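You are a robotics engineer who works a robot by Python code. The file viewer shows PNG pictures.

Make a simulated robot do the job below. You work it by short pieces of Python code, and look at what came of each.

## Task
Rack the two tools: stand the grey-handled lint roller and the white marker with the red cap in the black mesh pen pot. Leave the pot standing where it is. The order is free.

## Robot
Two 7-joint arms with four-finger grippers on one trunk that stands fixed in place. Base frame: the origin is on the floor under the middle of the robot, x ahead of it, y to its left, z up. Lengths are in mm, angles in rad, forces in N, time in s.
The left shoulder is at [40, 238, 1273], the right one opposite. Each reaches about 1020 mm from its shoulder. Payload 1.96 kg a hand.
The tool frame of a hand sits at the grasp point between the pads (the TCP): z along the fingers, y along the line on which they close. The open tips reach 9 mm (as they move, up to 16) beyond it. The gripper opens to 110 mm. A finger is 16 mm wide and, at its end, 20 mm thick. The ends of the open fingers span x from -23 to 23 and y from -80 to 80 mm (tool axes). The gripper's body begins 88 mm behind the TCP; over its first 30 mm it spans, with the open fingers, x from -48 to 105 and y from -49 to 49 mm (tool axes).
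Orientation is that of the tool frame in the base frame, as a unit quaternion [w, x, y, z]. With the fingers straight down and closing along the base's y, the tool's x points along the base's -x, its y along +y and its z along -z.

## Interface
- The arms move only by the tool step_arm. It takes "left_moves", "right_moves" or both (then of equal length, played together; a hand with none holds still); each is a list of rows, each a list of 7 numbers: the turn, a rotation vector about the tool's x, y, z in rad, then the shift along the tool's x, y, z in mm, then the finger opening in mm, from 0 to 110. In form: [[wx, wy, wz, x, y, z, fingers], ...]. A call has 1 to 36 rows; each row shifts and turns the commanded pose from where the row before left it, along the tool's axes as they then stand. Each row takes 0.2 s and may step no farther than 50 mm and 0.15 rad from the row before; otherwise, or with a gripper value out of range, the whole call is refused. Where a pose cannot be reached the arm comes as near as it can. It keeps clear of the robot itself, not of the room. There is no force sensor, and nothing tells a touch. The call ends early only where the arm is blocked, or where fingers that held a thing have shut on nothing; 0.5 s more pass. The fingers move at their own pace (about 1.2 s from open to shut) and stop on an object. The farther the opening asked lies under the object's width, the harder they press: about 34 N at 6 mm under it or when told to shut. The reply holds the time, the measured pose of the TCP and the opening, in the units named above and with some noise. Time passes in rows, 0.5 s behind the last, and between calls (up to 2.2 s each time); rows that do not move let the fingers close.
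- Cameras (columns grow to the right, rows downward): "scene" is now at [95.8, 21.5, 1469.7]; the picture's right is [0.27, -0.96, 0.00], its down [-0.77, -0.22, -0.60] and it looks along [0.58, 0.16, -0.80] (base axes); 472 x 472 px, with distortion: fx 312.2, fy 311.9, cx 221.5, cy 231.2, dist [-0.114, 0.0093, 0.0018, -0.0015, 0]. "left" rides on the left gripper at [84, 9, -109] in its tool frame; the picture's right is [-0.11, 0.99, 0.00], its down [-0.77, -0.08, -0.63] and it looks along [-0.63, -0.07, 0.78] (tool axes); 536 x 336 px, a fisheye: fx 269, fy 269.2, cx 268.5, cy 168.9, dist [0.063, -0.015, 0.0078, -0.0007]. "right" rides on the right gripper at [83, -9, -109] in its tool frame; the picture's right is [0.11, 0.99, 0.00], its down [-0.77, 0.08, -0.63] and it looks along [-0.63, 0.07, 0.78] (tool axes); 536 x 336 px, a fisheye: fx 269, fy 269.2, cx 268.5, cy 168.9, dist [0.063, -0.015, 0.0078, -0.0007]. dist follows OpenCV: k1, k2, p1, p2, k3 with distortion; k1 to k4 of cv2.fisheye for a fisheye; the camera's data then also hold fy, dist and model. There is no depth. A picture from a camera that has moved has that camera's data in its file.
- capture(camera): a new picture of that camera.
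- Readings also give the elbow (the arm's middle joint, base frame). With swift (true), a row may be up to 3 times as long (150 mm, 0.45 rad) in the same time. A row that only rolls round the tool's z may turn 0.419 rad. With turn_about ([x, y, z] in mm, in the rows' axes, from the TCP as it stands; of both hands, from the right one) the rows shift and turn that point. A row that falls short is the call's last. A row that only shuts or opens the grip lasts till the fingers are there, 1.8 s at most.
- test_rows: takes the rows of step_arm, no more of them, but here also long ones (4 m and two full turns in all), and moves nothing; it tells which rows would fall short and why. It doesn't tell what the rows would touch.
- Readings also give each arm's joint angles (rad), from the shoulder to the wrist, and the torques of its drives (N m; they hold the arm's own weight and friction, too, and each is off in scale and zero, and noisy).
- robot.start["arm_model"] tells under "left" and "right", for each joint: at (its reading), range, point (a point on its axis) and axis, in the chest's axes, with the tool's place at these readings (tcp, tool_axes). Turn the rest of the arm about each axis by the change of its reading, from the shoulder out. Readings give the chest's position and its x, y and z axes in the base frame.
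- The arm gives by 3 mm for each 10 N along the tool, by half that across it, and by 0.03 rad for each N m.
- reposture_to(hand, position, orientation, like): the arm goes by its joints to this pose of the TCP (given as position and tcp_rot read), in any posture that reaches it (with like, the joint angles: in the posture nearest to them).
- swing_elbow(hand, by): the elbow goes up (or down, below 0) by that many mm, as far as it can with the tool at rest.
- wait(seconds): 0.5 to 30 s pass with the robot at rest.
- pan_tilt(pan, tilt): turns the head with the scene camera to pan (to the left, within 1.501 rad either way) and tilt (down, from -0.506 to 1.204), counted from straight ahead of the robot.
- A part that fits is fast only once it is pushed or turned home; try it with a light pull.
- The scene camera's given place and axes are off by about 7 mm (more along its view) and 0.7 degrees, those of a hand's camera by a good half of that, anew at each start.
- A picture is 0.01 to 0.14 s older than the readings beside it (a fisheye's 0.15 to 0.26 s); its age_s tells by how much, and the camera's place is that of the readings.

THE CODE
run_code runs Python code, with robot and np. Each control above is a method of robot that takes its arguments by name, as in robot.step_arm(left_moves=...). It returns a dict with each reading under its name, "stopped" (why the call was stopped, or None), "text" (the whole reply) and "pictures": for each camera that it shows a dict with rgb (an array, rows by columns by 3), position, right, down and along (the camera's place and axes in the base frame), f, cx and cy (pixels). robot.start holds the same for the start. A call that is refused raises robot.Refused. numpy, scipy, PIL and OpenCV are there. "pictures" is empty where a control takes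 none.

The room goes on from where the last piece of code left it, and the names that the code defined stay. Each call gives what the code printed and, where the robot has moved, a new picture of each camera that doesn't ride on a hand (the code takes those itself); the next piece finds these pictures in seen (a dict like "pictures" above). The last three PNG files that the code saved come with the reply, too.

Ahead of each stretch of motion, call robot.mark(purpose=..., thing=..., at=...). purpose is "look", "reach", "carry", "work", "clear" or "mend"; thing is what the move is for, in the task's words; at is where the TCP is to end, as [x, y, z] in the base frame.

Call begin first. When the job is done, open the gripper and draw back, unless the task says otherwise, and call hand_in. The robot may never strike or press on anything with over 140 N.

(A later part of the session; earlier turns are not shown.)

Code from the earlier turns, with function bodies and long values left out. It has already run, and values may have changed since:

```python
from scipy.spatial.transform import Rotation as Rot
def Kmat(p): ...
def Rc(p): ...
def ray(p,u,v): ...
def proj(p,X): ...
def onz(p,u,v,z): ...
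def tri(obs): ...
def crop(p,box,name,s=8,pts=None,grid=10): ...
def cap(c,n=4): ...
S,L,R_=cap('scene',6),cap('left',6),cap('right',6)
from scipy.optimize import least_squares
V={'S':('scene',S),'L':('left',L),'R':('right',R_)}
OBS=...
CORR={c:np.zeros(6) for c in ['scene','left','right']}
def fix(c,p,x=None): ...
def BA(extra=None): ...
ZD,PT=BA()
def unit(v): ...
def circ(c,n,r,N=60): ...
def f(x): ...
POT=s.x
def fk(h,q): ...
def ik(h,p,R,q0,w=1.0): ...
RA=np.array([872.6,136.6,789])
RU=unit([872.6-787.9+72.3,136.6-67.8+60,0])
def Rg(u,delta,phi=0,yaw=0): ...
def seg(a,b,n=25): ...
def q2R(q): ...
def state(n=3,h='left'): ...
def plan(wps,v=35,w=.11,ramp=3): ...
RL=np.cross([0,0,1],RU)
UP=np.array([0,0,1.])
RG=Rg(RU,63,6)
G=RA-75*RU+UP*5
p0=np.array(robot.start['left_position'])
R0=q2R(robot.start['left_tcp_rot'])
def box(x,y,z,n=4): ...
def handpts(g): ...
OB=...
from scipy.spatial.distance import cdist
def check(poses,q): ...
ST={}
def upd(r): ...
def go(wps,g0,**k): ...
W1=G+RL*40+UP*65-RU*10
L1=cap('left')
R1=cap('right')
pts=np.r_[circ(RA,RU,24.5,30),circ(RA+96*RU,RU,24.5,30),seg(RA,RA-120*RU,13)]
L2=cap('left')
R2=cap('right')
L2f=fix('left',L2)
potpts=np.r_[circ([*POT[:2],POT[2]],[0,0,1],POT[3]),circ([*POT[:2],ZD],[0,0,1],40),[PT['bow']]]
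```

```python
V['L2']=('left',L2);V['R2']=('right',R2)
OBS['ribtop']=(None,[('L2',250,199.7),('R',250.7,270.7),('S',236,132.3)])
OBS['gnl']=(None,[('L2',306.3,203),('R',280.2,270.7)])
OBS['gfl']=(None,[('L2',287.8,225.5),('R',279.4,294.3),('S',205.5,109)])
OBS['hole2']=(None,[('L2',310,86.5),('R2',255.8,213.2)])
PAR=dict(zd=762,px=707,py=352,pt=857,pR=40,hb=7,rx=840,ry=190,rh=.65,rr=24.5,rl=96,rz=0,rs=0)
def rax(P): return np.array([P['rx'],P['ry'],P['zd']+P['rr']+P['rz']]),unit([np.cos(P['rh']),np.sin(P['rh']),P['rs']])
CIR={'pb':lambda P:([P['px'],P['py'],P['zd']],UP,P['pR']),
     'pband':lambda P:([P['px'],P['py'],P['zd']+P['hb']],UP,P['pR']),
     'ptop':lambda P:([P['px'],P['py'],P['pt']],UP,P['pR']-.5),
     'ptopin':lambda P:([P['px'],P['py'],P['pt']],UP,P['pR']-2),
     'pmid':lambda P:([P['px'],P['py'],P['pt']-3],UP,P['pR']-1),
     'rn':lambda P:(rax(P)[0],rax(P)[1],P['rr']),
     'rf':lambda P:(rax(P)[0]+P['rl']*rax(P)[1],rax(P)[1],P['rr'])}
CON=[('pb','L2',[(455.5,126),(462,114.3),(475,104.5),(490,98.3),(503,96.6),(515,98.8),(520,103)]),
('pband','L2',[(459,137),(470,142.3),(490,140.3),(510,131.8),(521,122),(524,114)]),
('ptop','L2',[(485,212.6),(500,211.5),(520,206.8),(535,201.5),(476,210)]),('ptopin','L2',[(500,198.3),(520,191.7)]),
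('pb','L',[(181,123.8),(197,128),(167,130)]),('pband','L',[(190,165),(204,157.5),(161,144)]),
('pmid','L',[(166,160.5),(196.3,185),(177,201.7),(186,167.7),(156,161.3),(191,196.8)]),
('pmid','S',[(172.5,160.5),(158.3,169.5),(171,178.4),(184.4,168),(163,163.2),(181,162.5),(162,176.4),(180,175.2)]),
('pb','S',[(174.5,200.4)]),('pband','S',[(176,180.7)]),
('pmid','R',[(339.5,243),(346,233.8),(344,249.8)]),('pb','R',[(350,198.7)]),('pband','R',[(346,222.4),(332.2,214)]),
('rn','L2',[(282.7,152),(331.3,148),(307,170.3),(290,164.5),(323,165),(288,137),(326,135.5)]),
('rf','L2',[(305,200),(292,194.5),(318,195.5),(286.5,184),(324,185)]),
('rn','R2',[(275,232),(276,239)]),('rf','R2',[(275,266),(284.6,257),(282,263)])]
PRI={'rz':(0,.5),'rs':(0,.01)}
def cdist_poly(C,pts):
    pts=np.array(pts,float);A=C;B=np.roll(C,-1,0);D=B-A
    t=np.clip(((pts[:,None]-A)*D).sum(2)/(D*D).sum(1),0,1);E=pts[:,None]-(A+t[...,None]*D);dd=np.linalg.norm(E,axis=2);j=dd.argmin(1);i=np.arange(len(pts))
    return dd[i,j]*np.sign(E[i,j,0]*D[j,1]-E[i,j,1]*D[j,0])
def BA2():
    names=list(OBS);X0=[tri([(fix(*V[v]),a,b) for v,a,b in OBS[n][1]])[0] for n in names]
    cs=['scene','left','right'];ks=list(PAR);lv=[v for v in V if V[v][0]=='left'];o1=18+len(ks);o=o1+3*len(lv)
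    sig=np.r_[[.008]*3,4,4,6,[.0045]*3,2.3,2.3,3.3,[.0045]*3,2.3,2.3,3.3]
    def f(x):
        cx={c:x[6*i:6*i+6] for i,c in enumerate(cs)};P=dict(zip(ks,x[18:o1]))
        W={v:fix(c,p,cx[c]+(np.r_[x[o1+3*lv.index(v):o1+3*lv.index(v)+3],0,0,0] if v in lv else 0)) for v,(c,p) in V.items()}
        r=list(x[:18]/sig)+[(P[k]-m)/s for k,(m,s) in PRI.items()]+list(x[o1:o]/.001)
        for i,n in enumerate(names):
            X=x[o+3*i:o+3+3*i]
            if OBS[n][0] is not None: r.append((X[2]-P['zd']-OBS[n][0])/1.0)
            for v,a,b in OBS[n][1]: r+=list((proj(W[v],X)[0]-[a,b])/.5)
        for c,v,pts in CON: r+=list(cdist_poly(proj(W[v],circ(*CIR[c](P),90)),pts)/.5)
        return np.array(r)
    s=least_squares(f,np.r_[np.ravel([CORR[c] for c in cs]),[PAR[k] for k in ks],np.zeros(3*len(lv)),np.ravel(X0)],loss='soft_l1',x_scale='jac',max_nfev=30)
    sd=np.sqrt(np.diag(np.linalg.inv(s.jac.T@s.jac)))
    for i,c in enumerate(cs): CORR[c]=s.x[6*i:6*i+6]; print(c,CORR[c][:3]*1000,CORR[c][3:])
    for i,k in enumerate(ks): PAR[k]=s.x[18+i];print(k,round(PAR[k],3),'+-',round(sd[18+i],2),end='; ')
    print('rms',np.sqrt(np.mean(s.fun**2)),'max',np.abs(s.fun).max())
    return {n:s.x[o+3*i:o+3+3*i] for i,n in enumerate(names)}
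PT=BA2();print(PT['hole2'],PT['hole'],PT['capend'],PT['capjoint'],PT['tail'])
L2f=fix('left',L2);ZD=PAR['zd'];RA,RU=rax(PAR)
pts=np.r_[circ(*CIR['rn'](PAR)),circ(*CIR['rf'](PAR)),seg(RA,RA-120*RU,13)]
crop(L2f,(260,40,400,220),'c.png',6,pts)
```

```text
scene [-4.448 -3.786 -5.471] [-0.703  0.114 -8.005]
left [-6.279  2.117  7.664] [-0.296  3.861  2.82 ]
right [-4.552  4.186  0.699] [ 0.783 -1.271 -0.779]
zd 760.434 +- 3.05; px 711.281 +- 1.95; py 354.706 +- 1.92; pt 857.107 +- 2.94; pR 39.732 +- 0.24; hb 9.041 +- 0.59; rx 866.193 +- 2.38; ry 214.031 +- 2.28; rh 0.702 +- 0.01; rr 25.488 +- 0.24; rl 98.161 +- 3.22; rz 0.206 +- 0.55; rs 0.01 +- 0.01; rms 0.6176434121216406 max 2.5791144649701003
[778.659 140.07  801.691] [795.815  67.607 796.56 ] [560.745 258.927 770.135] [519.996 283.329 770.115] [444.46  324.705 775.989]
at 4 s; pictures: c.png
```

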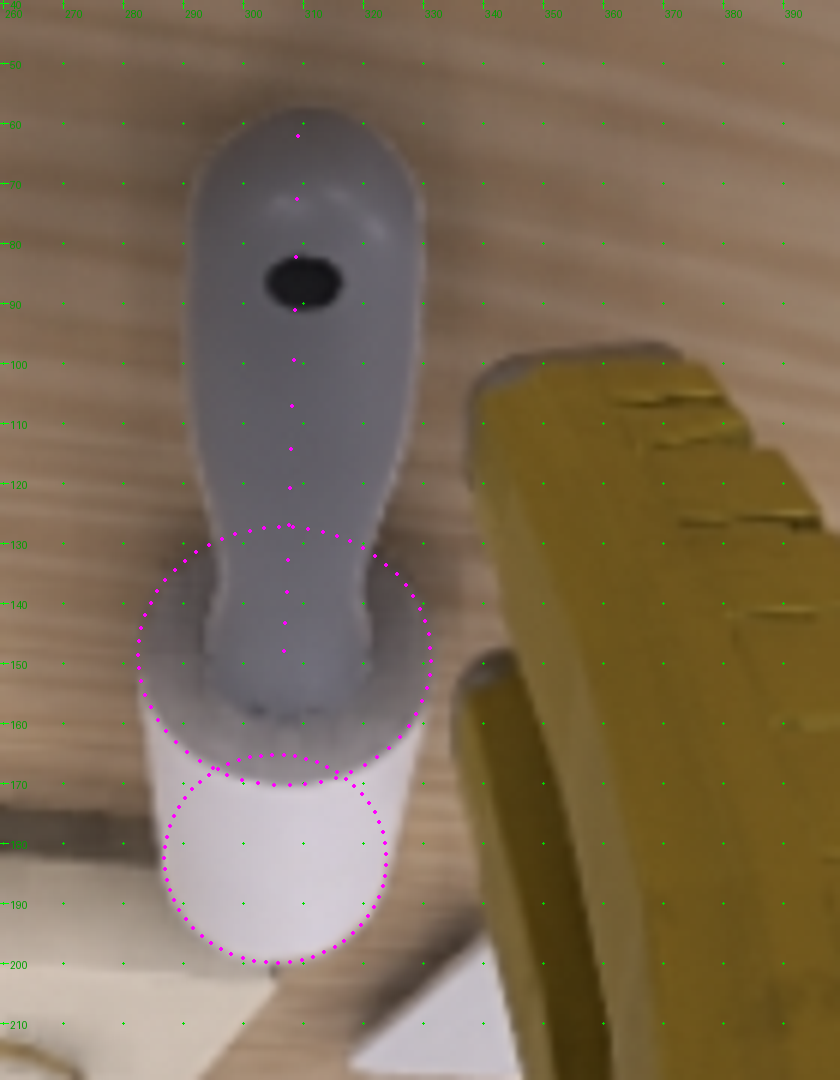

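```python
def axdist(p,u,v,A,U):
    o,d=ray(p,u,v);n=unit(np.cross(d,U));t=np.linalg.lstsq(np.stack([d,-U],1),A-o,rcond=None)[0];return round(t[1],1),round((o-A)@n,1)
for v,u1,u2 in [(65,295.5,326),(72,291.5,329.5),(85,290.3,329.8),(100,290.5,328.7),(112,291.7,327),(122,294,324),(135,295.6,320.3),(147,293.5,321.3)]:
    a,b=axdist(L2f,u1,v,RA,RU),axdist(L2f,u2,v,RA,RU);print(a,b,abs(a[1]-b[1]))
L3=dict(L2f);L3['rgb']=(255*(L2f['rgb']/255.)**.7).astype(np.uint8)
crop(L3,(60,100,230,336),'a.png',5);crop(L3,(320,85,490,336),'b.png',5)
```

```text
(np.float64(-117.8), np.float64(9.2)) (np.float64(-118.7), np.float64(-11.2)) 20.4
(np.float64(-111.4), np.float64(12.1)) (np.float64(-112.7), np.float64(-14.0)) 26.1
(np.float64(-98.1), np.float64(13.5)) (np.float64(-99.7), np.float64(-15.2)) 28.7
(np.float64(-80.6), np.float64(14.1)) (np.float64(-82.5), np.float64(-15.7)) 29.799999999999997
(np.float64(-64.5), np.float64(13.8)) (np.float64(-66.7), np.float64(-15.6)) 29.4
(np.float64(-49.2), np.float64(12.2)) (np.float64(-51.4), np.float64(-14.1)) 26.299999999999997
(np.float64(-26.8), np.float64(11.3)) (np.float64(-28.8), np.float64(-12.2)) 23.5
(np.float64(-3.7), np.float64(13.9)) (np.float64(-6.3), np.float64(-14.7)) 28.6
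at 4 s; pictures: a.png, b.png
```

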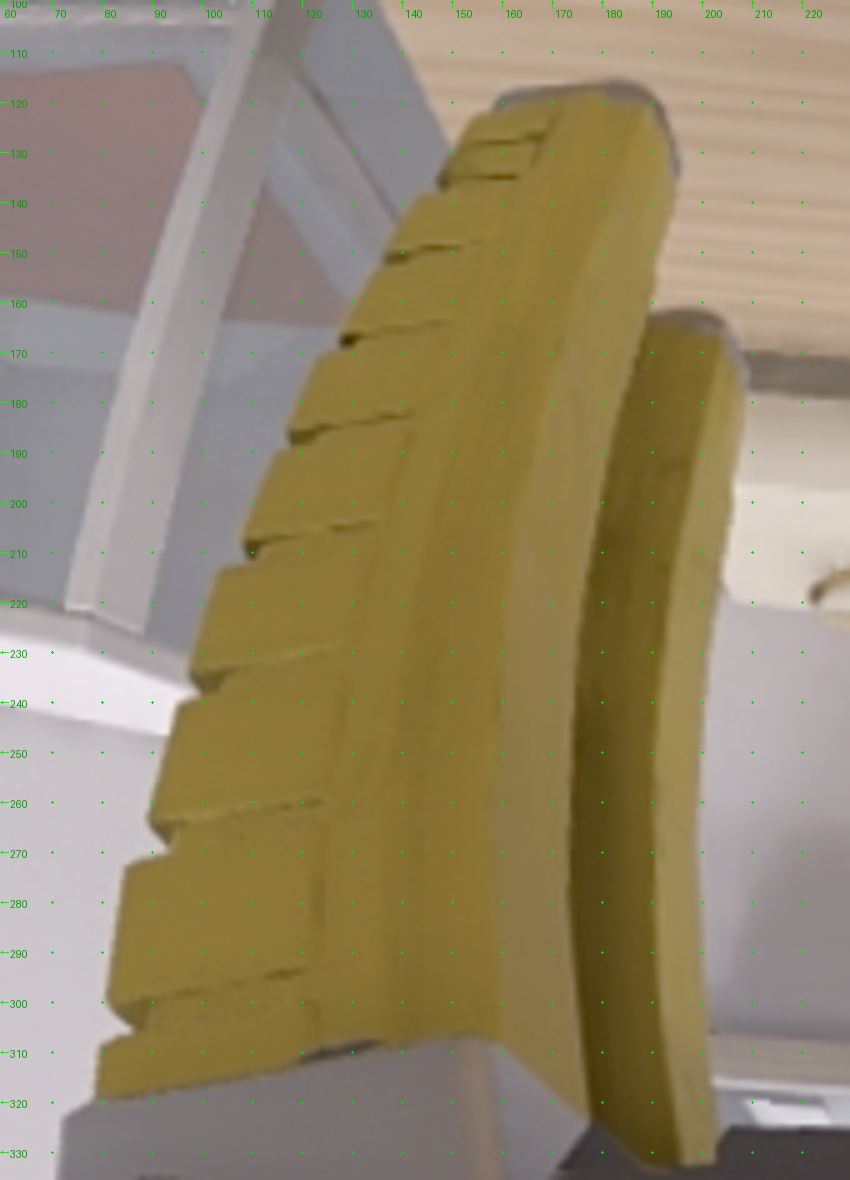

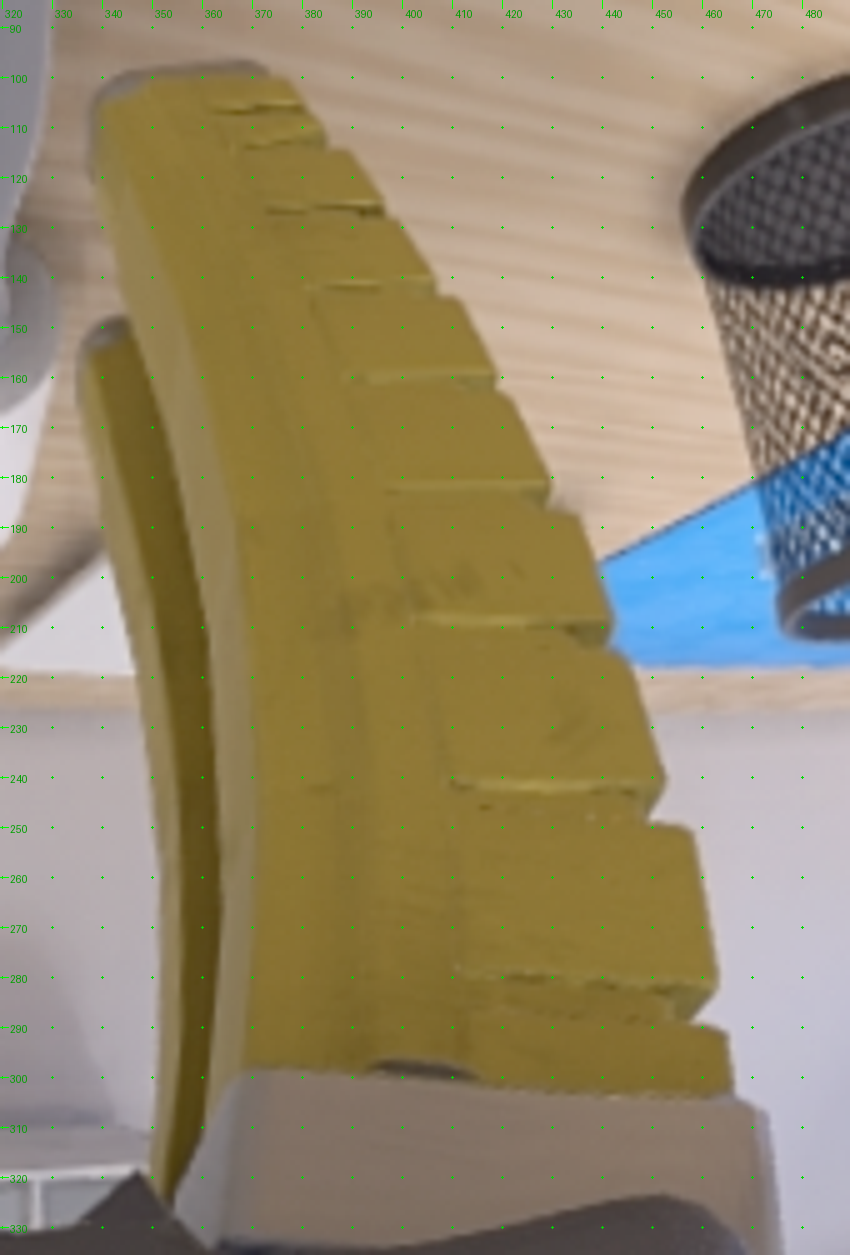

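```python
def totool(p,P_,R):
    q=dict(p);q['position']=R.T@(p['position']-P_)
    for k in ['right','down','along']: q[k]=R.T@p[k]
    return q
LT=totool(L2,ST['p'],ST['R']);print(LT['position'],Rc(LT).T); LT0=totool(L,p0,R0);print(LT0['position'],Rc(LT0).T)
SYM=list(zip([(81,299),(89,263),(97.5,234),(108,207),(117,185),(127.5,167),(136.5,151),(147,136)],[(463,281),(452.5,241),(442,208),(429.5,181),(418.5,159),(407,141),(396.5,125.5),(385,112)]))
def onx(p,u,v,x): o,d=ray(p,u,v);return o+d*(x-o[0])/d[0]
def symres(x):
    T=fix('left',LT,x);r=[]
    for a,b in SYM: A,B=onx(T,*a,23),onx(T,*b,23);r+=[(A[1]+B[1])/2,A[2]-B[2]]
    return np.array(r)
print(symres(np.zeros(6)).reshape(-1,2).T);print(symres(CORR['left']).reshape(-1,2).T)
T=fix('left',LT)
print([onx(T,*a,23) for a in [(189,121),(181,116),(159,119),(338,105),(350,98),(372,98),(177,150),(349,140)]])
```

```text
[  83.832    8.833 -107.677] [[-0.105  0.995  0.001]
 [-0.77  -0.08  -0.632]
 [-0.629 -0.067  0.775]]
[  84.727    8.069 -108.7  ] [[-0.107  0.994  0.   ]
 [-0.773 -0.083 -0.63 ]
 [-0.626 -0.067  0.777]]
[[ 0.259  0.101  0.171 -0.006 -0.235 -0.116 -0.252 -0.358]
 [-0.673 -0.769 -1.503 -1.184 -1.129 -1.615 -2.005 -2.033]]
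[[-0.169 -0.256 -0.136 -0.23  -0.375 -0.195 -0.247 -0.258]
 [ 0.096  0.136 -0.405  0.011  0.187 -0.153 -0.397 -0.334]]
[array([ 23.   , -35.106,   0.673]), array([ 23.  , -40.99,   7.18]), array([ 23.   , -53.258,   7.501]), array([23.   , 34.204,  1.447]), array([23.   , 41.575,  7.931]), array([23.   , 52.24 ,  6.585]), array([ 23.   , -34.493, -22.807]), array([ 23.   ,  32.081, -27.127])]
at 4 s; pictures: none, as the robot has not moved
```

```python
RU=unit([np.cos(.695),np.sin(.695),0]);RL=np.cross(UP,RU)
RG=Rg(RU,70,0);G=RA-75*RU;G[2]=788.5;print(G)
wps=[(G+UP*38-RU*10-RL*2,Rg(RU,68,1.5),64),(G,RG,56)]
rows,poses=plan([(ST['p'],ST['R'],70)]+wps,v=25);print(len(rows),robot.test_rows(left_moves=rows)['text'])
qg=check(poses,ST['q'])
def Rup(head,dep):
    h=np.radians(head);d=np.radians(dep);u=np.array([np.cos(h),np.sin(h),0]);z=u*np.cos(d)-UP*np.sin(d);x=u*np.sin(d)+UP*np.cos(d)
    return np.stack([x,np.cross(z,x),z],1)
def slerp(A,B,t): return (Rot.from_matrix(A)*Rot.from_rotvec(t*Rot.from_matrix(A.T@B).as_rotvec())).as_matrix()
for hd in [-45,-65]:
    RE=Rup(hd,20);E=np.array([720,350,857+175+20.])
    rows2,poses2=plan([(G,RG,0),(G+[-12,10,60],RG,0),(G+[-70,80,190],slerp(RG,RE,.45),0),(E,RE,0)],v=40,w=.13)
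    print(hd,len(rows2),robot.test_rows(left_moves=rows+rows2)['text']);check(poses2[::2],qg)
```

```text
[808.589 166.002 788.5  ]
7 every row is in reach
[781. 113. 858.] e0.0 [ 1.03  0.18 -1.1   1.11  1.04 -1.79  2.06] elb [ 427.  288. 1061.] {'panel': (101, 53), 'post': (59, 87), 'pot': (144, 215), 'rhand': (216, 95)} desk 67
[783. 118. 857.] e0.0 [ 1.04  0.18 -1.09  1.09  1.05 -1.79  2.05] elb [ 427.  288. 1062.] {'panel': (104, 56), 'post': (63, 91), 'pot': (141, 211), 'rhand': (219, 98)} desk 66
[788. 129. 853.] e0.0 [ 1.05  0.18 -1.09  1.05  1.06 -1.77  2.  ] elb [ 429.  289. 1066.] {'panel': (112, 63), 'post': (74, 100), 'pot': (132, 200), 'rhand': (229, 104)} desk 63
[795. 145. 843.] e0.0 [ 1.06  0.17 -1.08  0.97  1.08 -1.73  1.93] elb [ 432.  286. 1070.] {'panel': (127, 75), 'post': (85, 113), 'pot': (121, 184), 'rhand': (246, 112)} desk 55
[802. 158. 826.] e0.0 [ 1.07  0.15 -1.08  0.85  1.08 -1.67  1.84] elb [ 435.  276. 1074.] {'panel': (144, 89), 'post': (93, 121), 'pot': (114, 167), 'rhand': (264, 114)} desk 40
[807. 164. 806.] e0.0 [ 1.08  0.12 -1.09  0.74  1.07 -1.6   1.76] elb [ 437.  262. 1076.] {'panel': (159, 101), 'post': (94, 122), 'pot': (113, 155), 'rhand': (279, 108)} desk 22
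[808. 166. 794.] e0.0 [ 1.08  0.1  -1.09  0.66  1.07 -1.55  1.71] elb [ 438.  251. 1077.] {'panel': (168, 108), 'post': (94, 121), 'pot': (113, 150), 'rhand': (288, 101)} desk 10
[809. 166. 788.] e0.0 [ 1.08  0.09 -1.1   0.63  1.06 -1.53  1.69] elb [ 438.  247. 1077.] {'panel': (172, 111), 'post': (94, 120), 'pot': (111, 148), 'rhand': (291, 98)} desk 5
-45 22 every row is in reach
[809. 166. 788.] e0.0 [ 1.08  0.09 -1.1   0.63  1.06 -1.53  1.69] elb [ 438.  247. 1077.] {'panel': (172, 111), 'post': (94, 120), 'pot': (111, 148), 'rhand': (291, 98)} desk 5
[803. 170. 818.] e0.0 [ 1.08  0.14 -1.08  0.78  1.11 -1.66  1.78] elb [ 437.  273. 1078.] {'panel': (156, 98), 'post': (102, 132), 'pot': (118, 156), 'rhand': (270, 116)} desk 34
[784. 188. 885.] e0.0 [ 1.09  0.27 -1.02  1.06  1.29 -1.9   1.98] elb [ 433.  330. 1088.] {'panel': (130, 83), 'post': (137, 176), 'pot': (111, 177), 'rhand': (225, 155)} desk 101
[766. 206. 923.] e0.0 [ 1.08  0.38 -0.94  1.21  1.47 -1.95  2.15] elb [ 421.  377. 1093.] {'panel': (130, 102), 'post': (172, 228), 'pot': (99, 187), 'rhand': (212, 186)} desk 139
[753. 220. 947.] e0.0 [ 1.05  0.46 -0.85  1.29  1.59 -1.91  2.28] elb [ 405.  414. 1091.] {'panel': (142, 142), 'post': (205, 272), 'pot': (97, 192), 'rhand': (215, 216)} desk 163
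[743. 236. 967.] e0.0 [ 1.01  0.54 -0.76  1.36  1.68 -1.83  2.38] elb [ 385.  445. 1085.] {'panel': (153, 187), 'post': (242, 313), 'pot': (100, 197), 'rhand': (214, 246)} desk 178
[736. 254. 987.] e0.0 [ 0.95  0.6  -0.67  1.41  1.75 -1.73  2.46] elb [ 362.  473. 1077.] {'panel': (170, 222), 'post': (272, 354), 'pot': (108, 205), 'rhand': (227, 278)} desk 195
[ 730.  275. 1007.] e0.0 [ 0.88  0.66 -0.57  1.45  1.8  -1.62  2.53] elb [ 336.  496. 1067.] {'panel': (188, 257), 'post': (296, 393), 'pot': (121, 211), 'rhand': (248, 299)} desk 213
[ 725.  296. 1025.] e0.0 [ 0.8   0.71 -0.46  1.49  1.84 -1.49  2.6 ] elb [ 309.  514. 1053.] {'panel': (219, 292), 'post': (321, 427), 'pot': (136, 213), 'rhand': (271, 318)} desk 231
[ 722.  318. 1040.] e0.0 [ 0.7   0.73 -0.35  1.53  1.86 -1.35  2.67] elb [ 281.  526. 1037.] {'panel': (251, 325), 'post': (348, 455), 'pot': (150, 213), 'rhand': (297, 335)} desk 247
[ 720.  340. 1049.] e0.0 [ 0.61  0.74 -0.25  1.56  1.85 -1.21  2.73] elb [ 256.  530. 1018.] {'panel': (280, 353), 'post': (375, 476), 'pot': (163, 211), 'rhand': (314, 335)} desk 260
[ 720.  350. 1052.] e0.0 [ 0.57  0.73 -0.2   1.57  1.85 -1.15  2.76] elb [ 246.  530. 1010.] {'panel': (285, 364), 'post': (384, 484), 'pot': (167, 210), 'rhand': (323, 335)} desk 264
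-65 20 every row is in reach
[809. 166. 788.] e0.0 [ 1.08  0.09 -1.1   0.63  1.06 -1.53  1.69] elb [ 438.  247. 1077.] {'panel': (172, 111), 'post': (94, 120), 'pot': (111, 148), 'rhand': (291, 98)} desk 5
[803. 170. 819.] e0.0 [ 1.08  0.14 -1.08  0.79  1.11 -1.66  1.78] elb [ 437.  273. 1078.] {'panel': (155, 98), 'post': (103, 132), 'pot': (118, 156), 'rhand': (269, 117)} desk 35
[783. 189. 888.] e0.0 [ 1.1   0.27 -1.02  1.06  1.31 -1.91  1.97] elb [ 433.  331. 1090.] {'panel': (130, 82), 'post': (139, 179), 'pot': (111, 178), 'rhand': (224, 158)} desk 104
[764. 208. 927.] e0.0 [ 1.1   0.38 -0.93  1.18  1.54 -1.97  2.12] elb [ 424.  377. 1099.] {'panel': (130, 105), 'post': (181, 236), 'pot': (98, 189), 'rhand': (215, 192)} desk 144
[750. 225. 953.] e0.0 [ 1.08  0.46 -0.85  1.23  1.71 -1.95  2.22] elb [ 410.  413. 1102.] {'panel': (145, 151), 'post': (220, 286), 'pot': (97, 196), 'rhand': (218, 229)} desk 169
[740. 243. 975.] e0.0 [ 1.05  0.54 -0.76  1.25  1.86 -1.9   2.29] elb [ 392.  445. 1100.] {'panel': (160, 198), 'post': (256, 334), 'pot': (103, 203), 'rhand': (228, 268)} desk 186
[733. 266. 999.] e0.0 [ 1.01  0.6  -0.67  1.25  1.99 -1.83  2.34] elb [ 373.  472. 1096.] {'panel': (181, 238), 'post': (289, 382), 'pot': (115, 215), 'rhand': (250, 305)} desk 207
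[ 727.  289. 1020.] e0.0 [ 0.95  0.66 -0.58  1.25  2.11 -1.75  2.39] elb [ 350.  496. 1087.] {'panel': (211, 281), 'post': (319, 426), 'pot': (132, 216), 'rhand': (275, 317)} desk 227
[ 722.  314. 1037.] e0.0 [ 0.88  0.7  -0.48  1.25  2.21 -1.66  2.43] elb [ 326.  513. 1075.] {'panel': (253, 323), 'post': (348, 463), 'pot': (149, 215), 'rhand': (309, 326)} desk 245
[ 720.  339. 1049.] e0.0 [ 0.8   0.73 -0.38  1.25  2.29 -1.55  2.45] elb [ 303.  524. 1059.] {'panel': (285, 361), 'post': (377, 493), 'pot': (163, 213), 'rhand': (342, 332)} desk 259
[ 720.  350. 1052.] e0.0 [ 0.76  0.74 -0.34  1.25  2.32 -1.51  2.46] elb [ 294.  527. 1052.] {'panel': (290, 376), 'post': (390, 503), 'pot': (167, 211), 'rhand': (352, 334)} desk 264
at 4 s; pictures: scene
```

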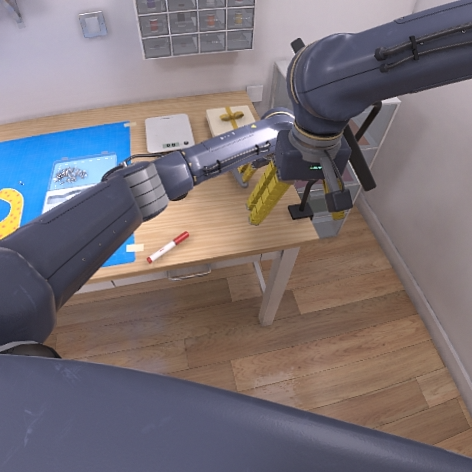

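```python
robot.mark(purpose='reach',thing='grey-handled lint roller',at=G.round().tolist())
r=go(wps,70,v=25)
L3=cap('left');R3=cap('right');ST3=dict(ST)
pts=np.r_[circ(*CIR['rn'](PAR)),circ(*CIR['rf'](PAR)),seg(RA,RA-120*RU,13),circ(*CIR['pb'](PAR)),circ(*CIR['ptop'](PAR))]
crop(fix('left',L3),(0,0,536,336),'a.png',2,pts,grid=50);crop(fix('right',R3),(180,170,320,290),'b.png',6,pts)
```

```text
stopped None t 5.8 p [808.9 165.3 789. ] g 56.1 q [ 1.075  0.084 -1.077  0.634  1.044 -1.531  1.695] tau [34.07, -1.53, 4.85, 7.54, -0.38, -0.19, -0.05] elbow [435.7, 247.8, 1076.6]
7 rows; err [ 0.311 -0.702  0.5  ] [ 0.001 -0.004  0.002]
at 6 s; pictures: scene, a.png, b.png
```

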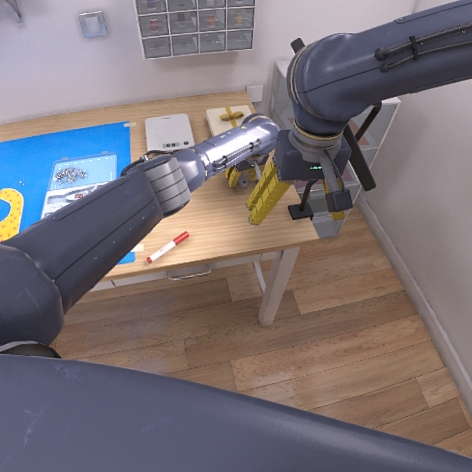

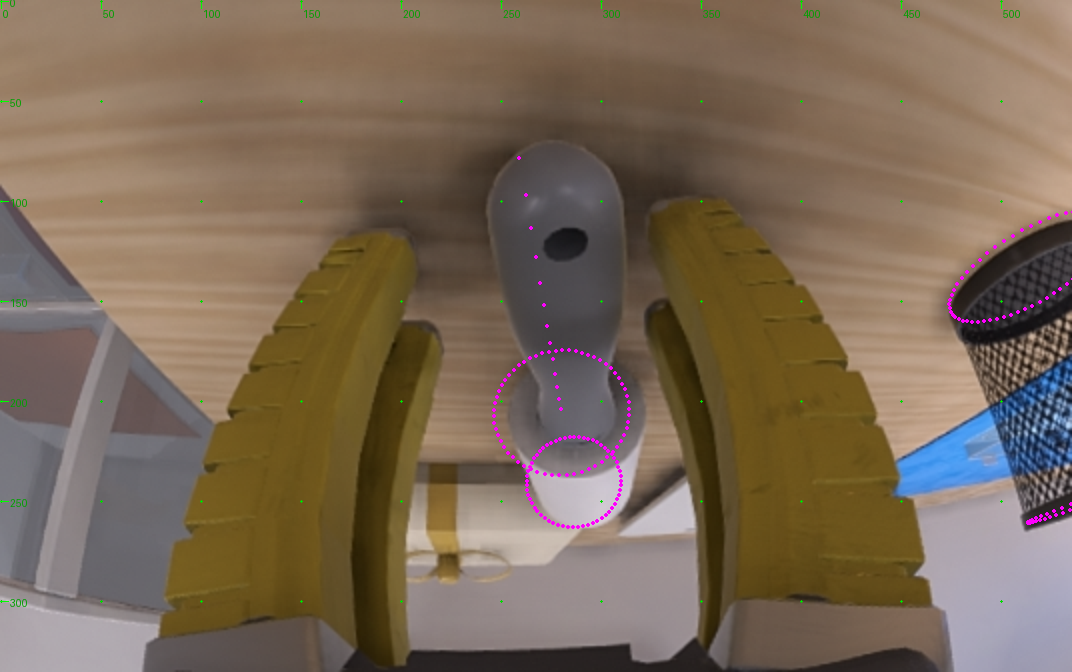

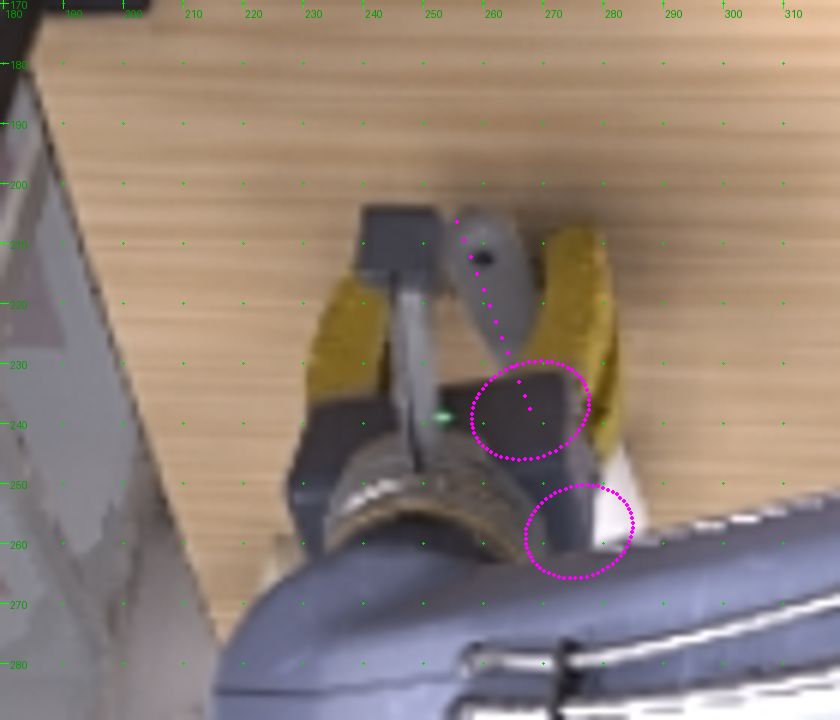

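```python
robot.mark(purpose='reach',thing='grey-handled lint roller',at=(G+RL*6).round().tolist())
r=robot.step_arm(left_moves=[[0,0,0,0,3,0,18],[0,0,0,0,3,0,18],[0,0,0,0,0,0,18],[0,0,0,0,0,0,18]]);upd(r)
L4=cap('left');ST4=dict(ST)
crop(fix('left',L4),(0,0,536,336),'a.png',2,grid=50)
crop(fix('left',L3),(440,95,536,275),'b.png',6,pts)
crop(fix('left',L3),(195,60,345,305),'c.png',5)
```

```text
stopped None t 7.2 p [805.6 170.9 790.5] g 25.6 q [ 1.063  0.106 -1.075  0.684  1.044 -1.557  1.723] tau [33.12, -1.58, 4.84, 7.46, -0.33, -0.09, -0.09] elbow [434.0, 255.1, 1069.3]
at 7 s; pictures: scene, a.png, b.png, c.png
```

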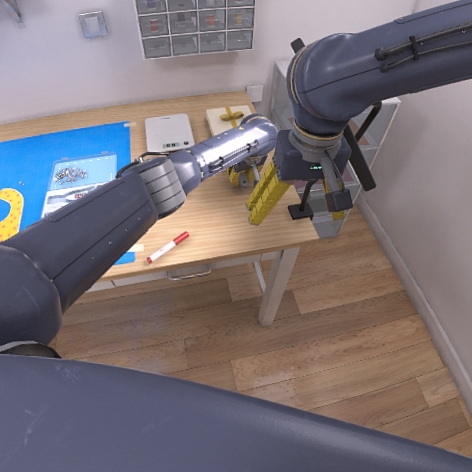

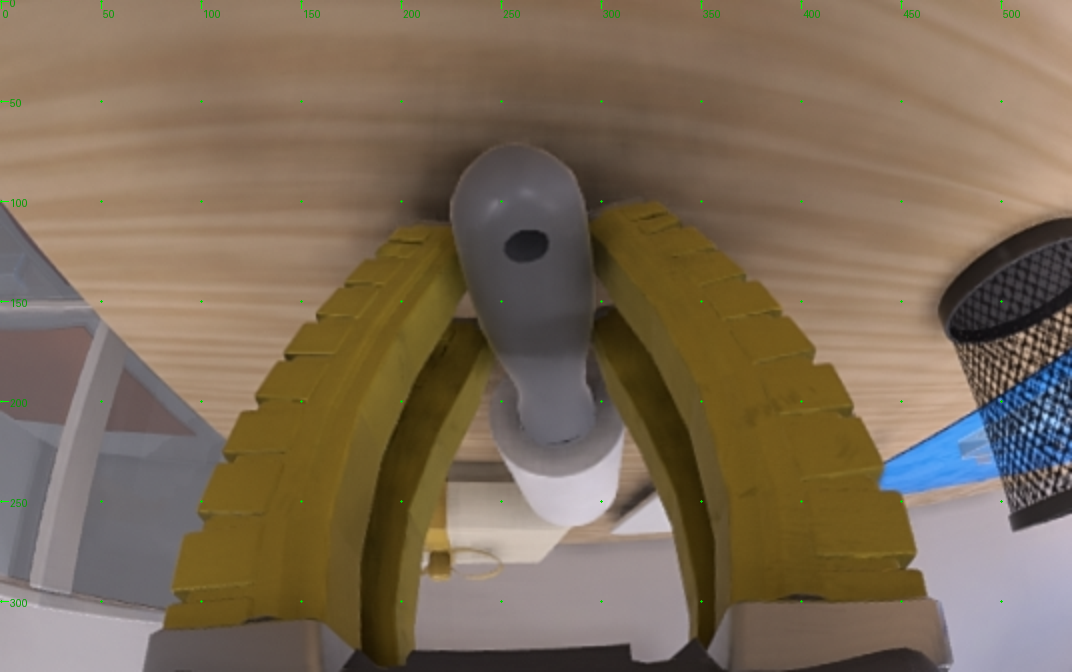

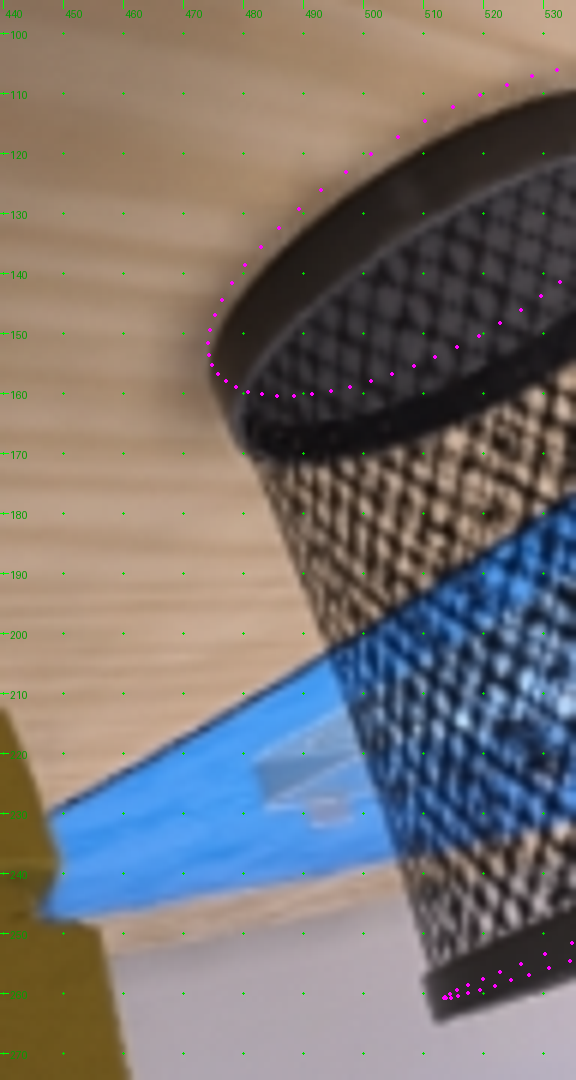

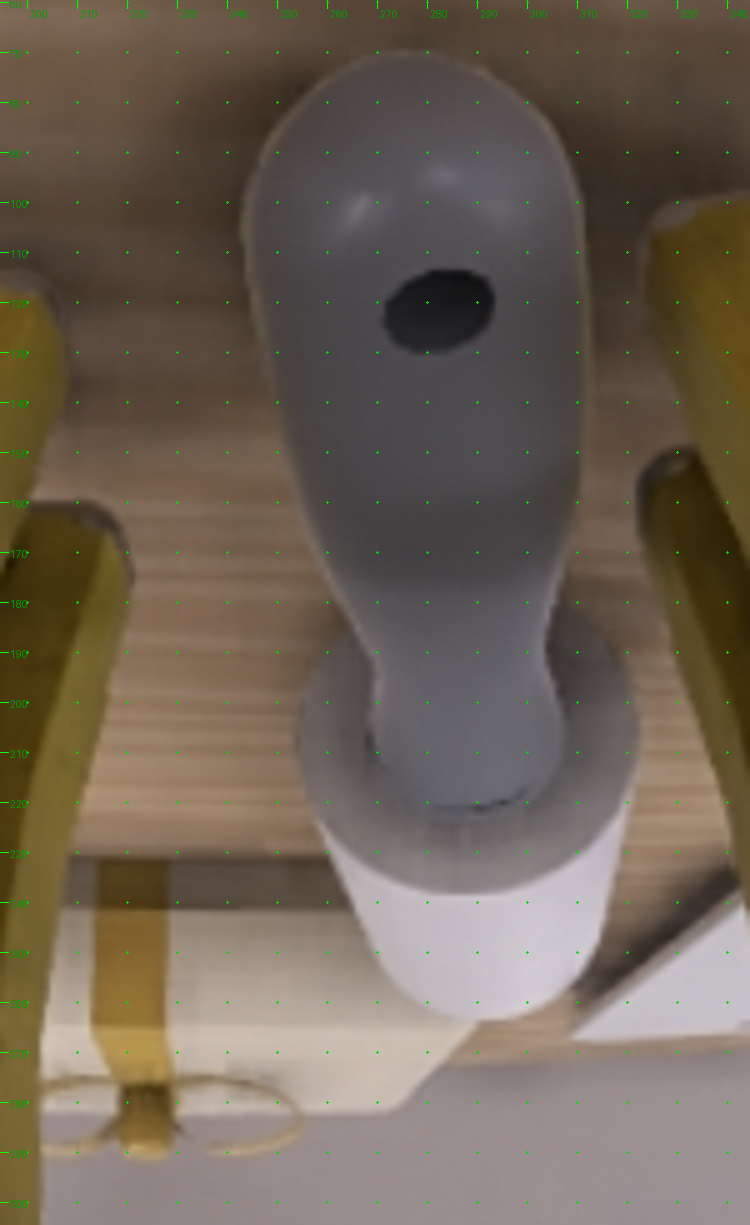

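```python
V['L3']=('left',L3)
OBS['ribtop'][1].append(('L3',220,264.5));OBS['gfl'][1].append(('L3',273.5,282))
OBS['ribbot']=(0,[('L3',221,231),('L2',252,173.5)])
PAR.update(r3x=863,r3y=218,r3h=.69)
def rax3(P): return np.array([P['r3x'],P['r3y'],P['zd']+P['rr']+P['rz']]),unit([np.cos(P['r3h']),np.sin(P['r3h']),P['rs']])
CIR['rn3']=lambda P:(rax3(P)[0],rax3(P)[1],P['rr']);CIR['rf3']=lambda P:(rax3(P)[0]+P['rl']*rax3(P)[1],rax3(P)[1],P['rr'])
CON+=[('pb','L3',[(474.2,153),(479,142),(490,130.5),(505,120.5),(520,113),(534,109.3)]),('pband','L3',[(481,169.5),(490,171.7),(505,168),(520,162),(534,154.5)]),
('ptop','L3',[(513,264.7),(524,261),(534,257.3)]),
('rn3','L3',[(253.5,207),(322.7,205),(288,238.3),(262,228),(314,227),(260,190.5),(314,186)]),('rf3','L3',[(292,263.7),(274,256.5),(309,257),(314.8,247)])]
import inspect
EXTRA=[lambda cx,P,W: symres(cx['left'])/.7]
def BA2():
    names=list(OBS);X0=[tri([(fix(*V[v]),a,b) for v,a,b in OBS[n][1]])[0] for n in names]
    cs=['scene','left','right'];ks=list(PAR);lv=[v for v in V if V[v][0]=='left'];o1=18+len(ks);o=o1+3*len(lv)
    sig=np.r_[[.008]*3,4,4,7,[.005]*3,2.5,2.5,4,[.005]*3,2.5,2.5,4]
    def f(x,show=False):
        cx={c:x[6*i:6*i+6] for i,c in enumerate(cs)};P=dict(zip(ks,x[18:o1]))
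        W={v:fix(c,p,cx[c]+(np.r_[x[o1+3*lv.index(v):o1+3*lv.index(v)+3],0,0,0] if v in lv else 0)) for v,(c,p) in V.items()}
        r=list(x[:18]/sig)+[(P[k]-m)/s for k,(m,s) in PRI.items()]+list(x[o1:o]/.0015)
        for i,n in enumerate(names):
            X=x[o+3*i:o+3+3*i]
            if OBS[n][0] is not None: r.append((X[2]-P['zd']-OBS[n][0])/1.0)
            for v,a,b in OBS[n][1]:
                e=proj(W[v],X)[0]-[a,b];r+=list(e/.5)
                if show and abs(e).max()>1: print('  off',n,v,e)
        for c,v,pts in CON:
            e=cdist_poly(proj(W[v],circ(*CIR[c](P),90)),pts);r+=list(e/.6)
            if show and abs(e).max()>1: print('  off',c,v,e)
        for g in EXTRA: r+=list(g(cx,P,W))
        return np.array(r)
    s=least_squares(f,np.r_[np.ravel([CORR[c] for c in cs]),[PAR[k] for k in ks],np.zeros(3*len(lv)),np.ravel(X0)],loss='soft_l1',x_scale='jac',max_nfev=25)
    sd=np.sqrt(np.diag(np.linalg.inv(s.jac.T@s.jac)));f(s.x,True)
    for i,c in enumerate(cs): CORR[c]=s.x[6*i:6*i+6]; print(c,CORR[c][:3]*1000,CORR[c][3:])
    for i,k in enumerate(ks): PAR[k]=s.x[18+i];print(k,round(PAR[k],3),'+-',round(sd[18+i],2),end='; ')
    print('rms',np.sqrt(np.mean(s.fun**2)),'max',np.abs(s.fun).max())
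    return {n:s.x[o+3*i:o+3+3*i] for i,n in enumerate(names)}
PT=BA2()
crop(fix('left',L4),(215,160,335,280),'c.png',8)
```

```text
off pband L [1.103 1.06  0.141]
  off rn L2 [-0.173 -0.02  -0.289 -0.036 -0.28  -1.534 -0.008]
  off rn R2 [-0.863 -1.01 ]
scene [-2.139 -3.101 -4.816] [-1.477  0.641 -7.164]
left [-9.085  0.696  7.681] [0.091 3.594 3.098]
right [-6.708  4.214  1.596] [ 0.624 -1.132 -0.595]
zd 761.788 +- 2.42; px 712.324 +- 1.88; py 354.794 +- 1.14; pt 858.445 +- 2.41; pR 39.771 +- 0.25; hb 9.163 +- 0.51; rx 865.575 +- 2.34; ry 213.323 +- 1.75; rh 0.7 +- 0.01; rr 25.492 +- 0.22; rl 99.41 +- 3.03; rz 0.198 +- 0.54; rs 0.008 +- 0.01; r3x 862.371 +- 2.18; r3y 218.794 +- 1.62; r3h 0.703 +- 0.01; rms 0.5889190715455701 max 3.0086301908459716
at 7 s; pictures: c.png
```

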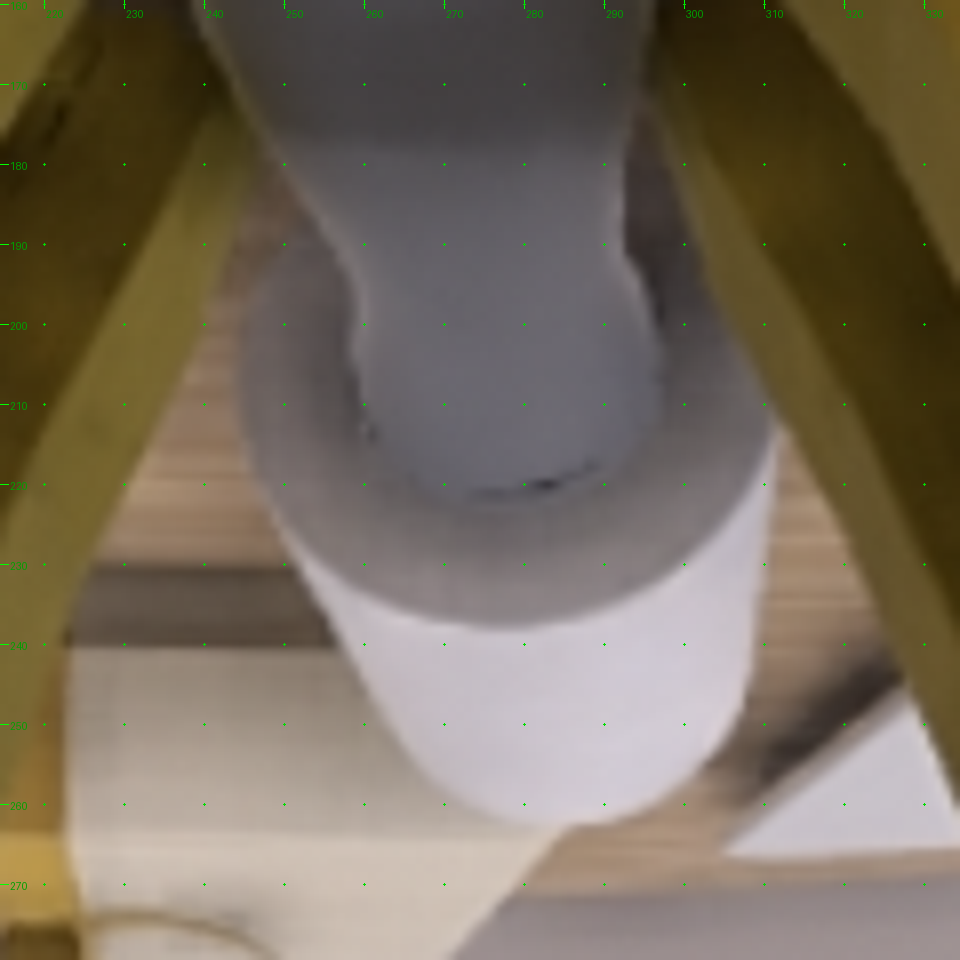

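```python
ZD=PAR['zd'];PC=np.array([PAR['px'],PAR['py'],0])
def fitroll(T,near,far_,x0):
    def f(x):
        U=unit([x[3],x[4],x[5]]);A=x[:3]
        return np.r_[cdist_poly(proj(T,circ(A,U,PAR['rr'],90)),near),cdist_poly(proj(T,circ(A+PAR['rl']*U,U,PAR['rr'],90)),far_),np.linalg.norm(x[3:])-1]
    s=least_squares(f,x0);print(np.abs(s.fun).max());return s.x[:3],unit(s.x[3:])
T4=totool(fix('left',L4),ST4['p'],ST4['R'])
At,Ut=fitroll(T4,[(244,207),(247,196),(254,230.5),(278,237.8),(299,231),(309,218)],[(284,262.6),(268,257),(301,257),(307.3,248)],[-70,0,25,-.94,0,.34])
print(At,Ut,np.degrees(np.arccos(Ut[2])))
Et=At+PAR['rl']*Ut
def hd(a): return np.array([np.cos(np.radians(a)),np.sin(np.radians(a)),0])
def align(R,Ut,to=(0,0,-1)):
    a=R@Ut;to=unit(to);c=np.cross(a,to);return Rot.from_rotvec(unit(c)*np.arctan2(np.linalg.norm(c),a@to)).as_matrix()@R
RE=align(Rup(-55,20),Ut);E=PC+hd(-50)*5+UP*(858+25)-RE@Et;print(E)
G1=ST['p'];RG1=ST['R']
wps=[(G1+[-10,4,55],slerp(RG1,RE,.03),18),(G1+[-55,60,190],slerp(RG1,RE,.42),18),(E,RE,18)]
rows,poses=plan([(G1,RG1,18)]+wps,v=36,w=.12)
rows2,poses2=plan([(E,RE,18),(E-UP*120,RE,18)])
print(len(rows),robot.test_rows(left_moves=rows+rows2)['text'])
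OB['pot']=(np.vstack([circ(PC+UP*z,UP,40,40) for z in (780,800,830,858)]),1)
RP=np.vstack([circ(At+Ut*s,Ut,25.5,16) for s in (0,25,50,75,100)])
for p,R,g in poses:
    X=RP@R.T+p;print(p.round(),(p+R@Et).round(),int(X[:,2].min()),int(cdist(X,OB['pot'][0]).min()))
_=check((poses+poses2)[::3],ST['q'])
```

```text
0.5715762970309348
[-69.41   -1.578  29.412] [-0.94   0.007  0.342] 69.99689225297293
[ 711.573  352.941 1057.68 ]
21 every row is in reach
[806. 171. 790.] [940. 283. 788.] 762 139
[804. 171. 799.] [938. 283. 796.] 769 137
[801. 172. 819.] [934. 286. 814.] 788 134
[795. 176. 850.] [924. 292. 840.] 814 125
[786. 182. 883.] [908. 305. 861.] 835 110
[778. 190. 908.] [892. 318. 872.] 847 99
[771. 198. 927.] [876. 329. 878.] 853 87
[765. 206. 944.] [861. 338. 880.] 856 76
[760. 215. 959.] [846. 346. 881.] 857 65
[754. 224. 972.] [831. 352. 880.] 858 52
[749. 233. 984.] [816. 356. 879.] 857 41
[744. 244. 995.] [802. 360. 878.] 858 28
[ 740.  254. 1006.] [788. 362. 877.] 859 15
[ 735.  266. 1017.] [775. 363. 877.] 860 8
[ 731.  277. 1027.] [763. 363. 877.] 863 7
[ 726.  289. 1035.] [752. 362. 878.] 866 8
[ 723.  302. 1043.] [742. 360. 879.] 869 12
[ 719.  315. 1049.] [733. 358. 880.] 873 17
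[ 716.  329. 1054.] [725. 355. 882.] 876 21
[ 714.  341. 1057.] [719. 353. 882.] 879 24
[ 712.  350. 1058.] [717. 352. 883.] 881 25
[ 712.  353. 1058.] [716. 351. 883.] 882 26
[806. 171. 790.] e0.0 [ 1.06  0.11 -1.07  0.69  1.04 -1.56  1.72] elb [ 435.  257. 1071.] {'panel': (175, 115), 'post': (99, 123), 'pot': (106, 144), 'rhand': (289, 105)} desk 5
[795. 176. 850.] e0.0 [ 1.07  0.2  -1.02  0.93  1.18 -1.78  1.89] elb [ 434.  300. 1078.] {'panel': (139, 91), 'post': (113, 152), 'pot': (114, 164), 'rhand': (247, 135)} desk 64
[771. 198. 927.] e0.0 [ 1.09  0.36 -0.9   1.16  1.51 -1.93  2.16] elb [ 424.  371. 1095.] {'panel': (123, 104), 'post': (170, 232), 'pot': (100, 189), 'rhand': (220, 191)} desk 141
[754. 224. 972.] e0.0 [ 1.06  0.49 -0.78  1.27  1.72 -1.88  2.32] elb [ 402.  425. 1097.] {'panel': (138, 167), 'post': (232, 303), 'pot': (106, 205), 'rhand': (219, 241)} desk 180
[ 740.  254. 1006.] e0.0 [ 0.99  0.6  -0.65  1.34  1.87 -1.77  2.43] elb [ 369.  471. 1088.] {'panel': (164, 224), 'post': (279, 369), 'pot': (122, 218), 'rhand': (240, 294)} desk 209
[ 726.  289. 1035.] e0.0 [ 0.88  0.69 -0.5   1.4   1.99 -1.61  2.52] elb [ 329.  507. 1071.] {'panel': (211, 284), 'post': (318, 429), 'pot': (144, 223), 'rhand': (271, 324)} desk 238
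[ 716.  329. 1054.] e0.0 [ 0.73  0.74 -0.33  1.44  2.07 -1.43  2.58] elb [ 286.  530. 1046.] {'panel': (273, 343), 'post': (362, 478), 'pot': (163, 221), 'rhand': (314, 335)} desk 260
[ 712.  353. 1058.] e0.0 [ 0.63  0.75 -0.24  1.45  2.1  -1.32  2.6 ] elb [ 261.  535. 1028.] {'panel': (287, 376), 'post': (388, 501), 'pot': (171, 217), 'rhand': (335, 335)} desk 268
[ 712.  353. 1036.] e0.0 [ 0.61  0.73 -0.23  1.43  2.1  -1.31  2.56] elb [ 257.  529. 1018.] {'panel': (299, 382), 'post': (381, 494), 'pot': (149, 197), 'rhand': (338, 335)} desk 246
[712. 353. 959.] e0.0 [ 0.54  0.66 -0.2   1.32  2.09 -1.3   2.39] elb [248. 506. 987.] {'panel': (338, 411), 'post': (358, 471), 'pot': (73, 129), 'rhand': (342, 335)} desk 170
at 7 s; pictures: scene
```

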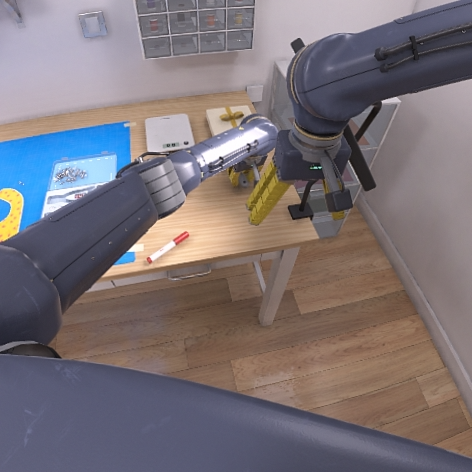

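```python
wps=[(G1+[-10,4,60],slerp(RG1,RE,.03),18),(G1+[-55,60,222],slerp(RG1,RE,.42),18),(E,RE,18)]
rows,poses=plan([(G1,RG1,18)]+wps,v=36,w=.12)
cl=[int(cdist(RP@R.T+p,OB['pot'][0]).min()) for p,R,g in poses];print(cl)
t=robot.test_rows(left_moves=rows)['text'];print(t)
assert min(cl)>=22 and 'every row' in t
robot.mark(purpose='carry',thing='grey-handled lint roller',at=E.round().tolist())
r=go(wps,18,v=36,w=.12)
L5=cap('left');R5=cap('right');S5=cap('scene');ST5=dict(ST)
def model_pts():
    return np.r_[np.r_[circ(At,Ut,25.5,30),circ(Et,Ut,25.5,30)]@ST['R'].T+ST['p'],circ(*CIR['pb'](PAR),40),circ(*CIR['ptop'](PAR),40)]
pts=model_pts()
crop(fix('left',L5),(180,130,380,320),'a.png',6,pts);crop(fix('right',R5),(300,170,440,336),'b.png',6,pts);crop(fix('scene',S5),(130,80,210,210),'c.png',9,pts)
```

```text
[139, 138, 135, 128, 116, 108, 101, 94, 87, 78, 66, 52, 40, 29, 23, 20, 19, 20, 21, 23, 24, 25, 26]
every row is in reach
Traceback (most recent call last):
  File "code22", line 6, in <module>
    assert min(cl)>=22 and 'every row' in t
           ^^^^^^^^^^^^^^^^^^^^^^^^^^^^^^^^
AssertionError
at 7 s; pictures: scene
```

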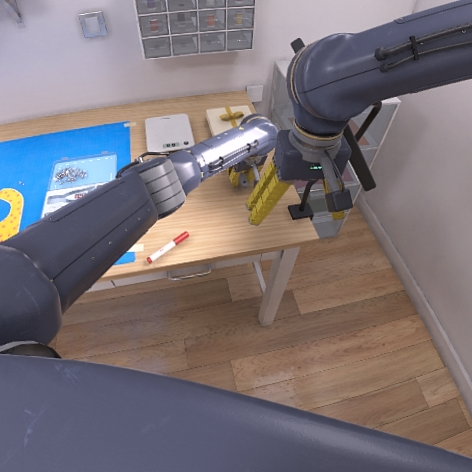

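```python
E=PC+hd(-50)*5+UP*(858+16)-RE@Et
wps=[(G1+[-10,4,60],slerp(RG1,RE,.03),18),(G1+[-55,60,215],slerp(RG1,RE,.42),18),(E+[7,-35,20],slerp(RG1,RE,.86),18),(E,RE,18)]
rows,poses=plan([(G1,RG1,18)]+wps,v=36,w=.12)
cl=[int(cdist(RP@R.T+p,OB['pot'][0]).min()) for p,R,g in poses];print(cl)
t=robot.test_rows(left_moves=rows)['text'];print(t)
assert min(cl[:-4])>=24 and 'every row' in t
robot.mark(purpose='carry',thing='grey-handled lint roller',at=E.round().tolist())
r=go(wps,18,v=36,w=.12)
L5=cap('left');R5=cap('right');S5=cap('scene');ST5=dict(ST)
def model_pts():
    return np.r_[np.r_[circ(At,Ut,25.5,30),circ(Et,Ut,25.5,30)]@ST['R'].T+ST['p'],circ(*CIR['pb'](PAR),40),circ(*CIR['ptop'](PAR),40)]
pts=model_pts()
crop(fix('left',L5),(180,130,380,320),'a.png',6,pts);crop(fix('right',R5),(300,170,440,336),'b.png',6,pts);crop(fix('scene',S5),(130,80,210,210),'c.png',9,pts)
```

```text
[139, 138, 135, 128, 116, 106, 97, 89, 81, 71, 60, 49, 40, 34, 32, 32, 34, 35, 35, 31, 25, 20, 18]
every row is in reach
stopped stopped in row 8 (left hand): the held thing left the tool; the commanded pose is now the measured one t 9.3 p [767.1 205.4 958.3] g 27.3 q [ 1.096  0.391 -0.834  1.201  1.592 -1.988  2.222] tau [32.91, 1.86, 7.93, 7.4, 0.05, 0.14, -0.09] elbow [424.3, 383.9, 1100.8]
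22 rows; err [  55.527 -147.541  -90.38 ] [ 1.271 -0.166 -0.86 ]
at 9 s; pictures: scene, a.png, b.png, c.png
```

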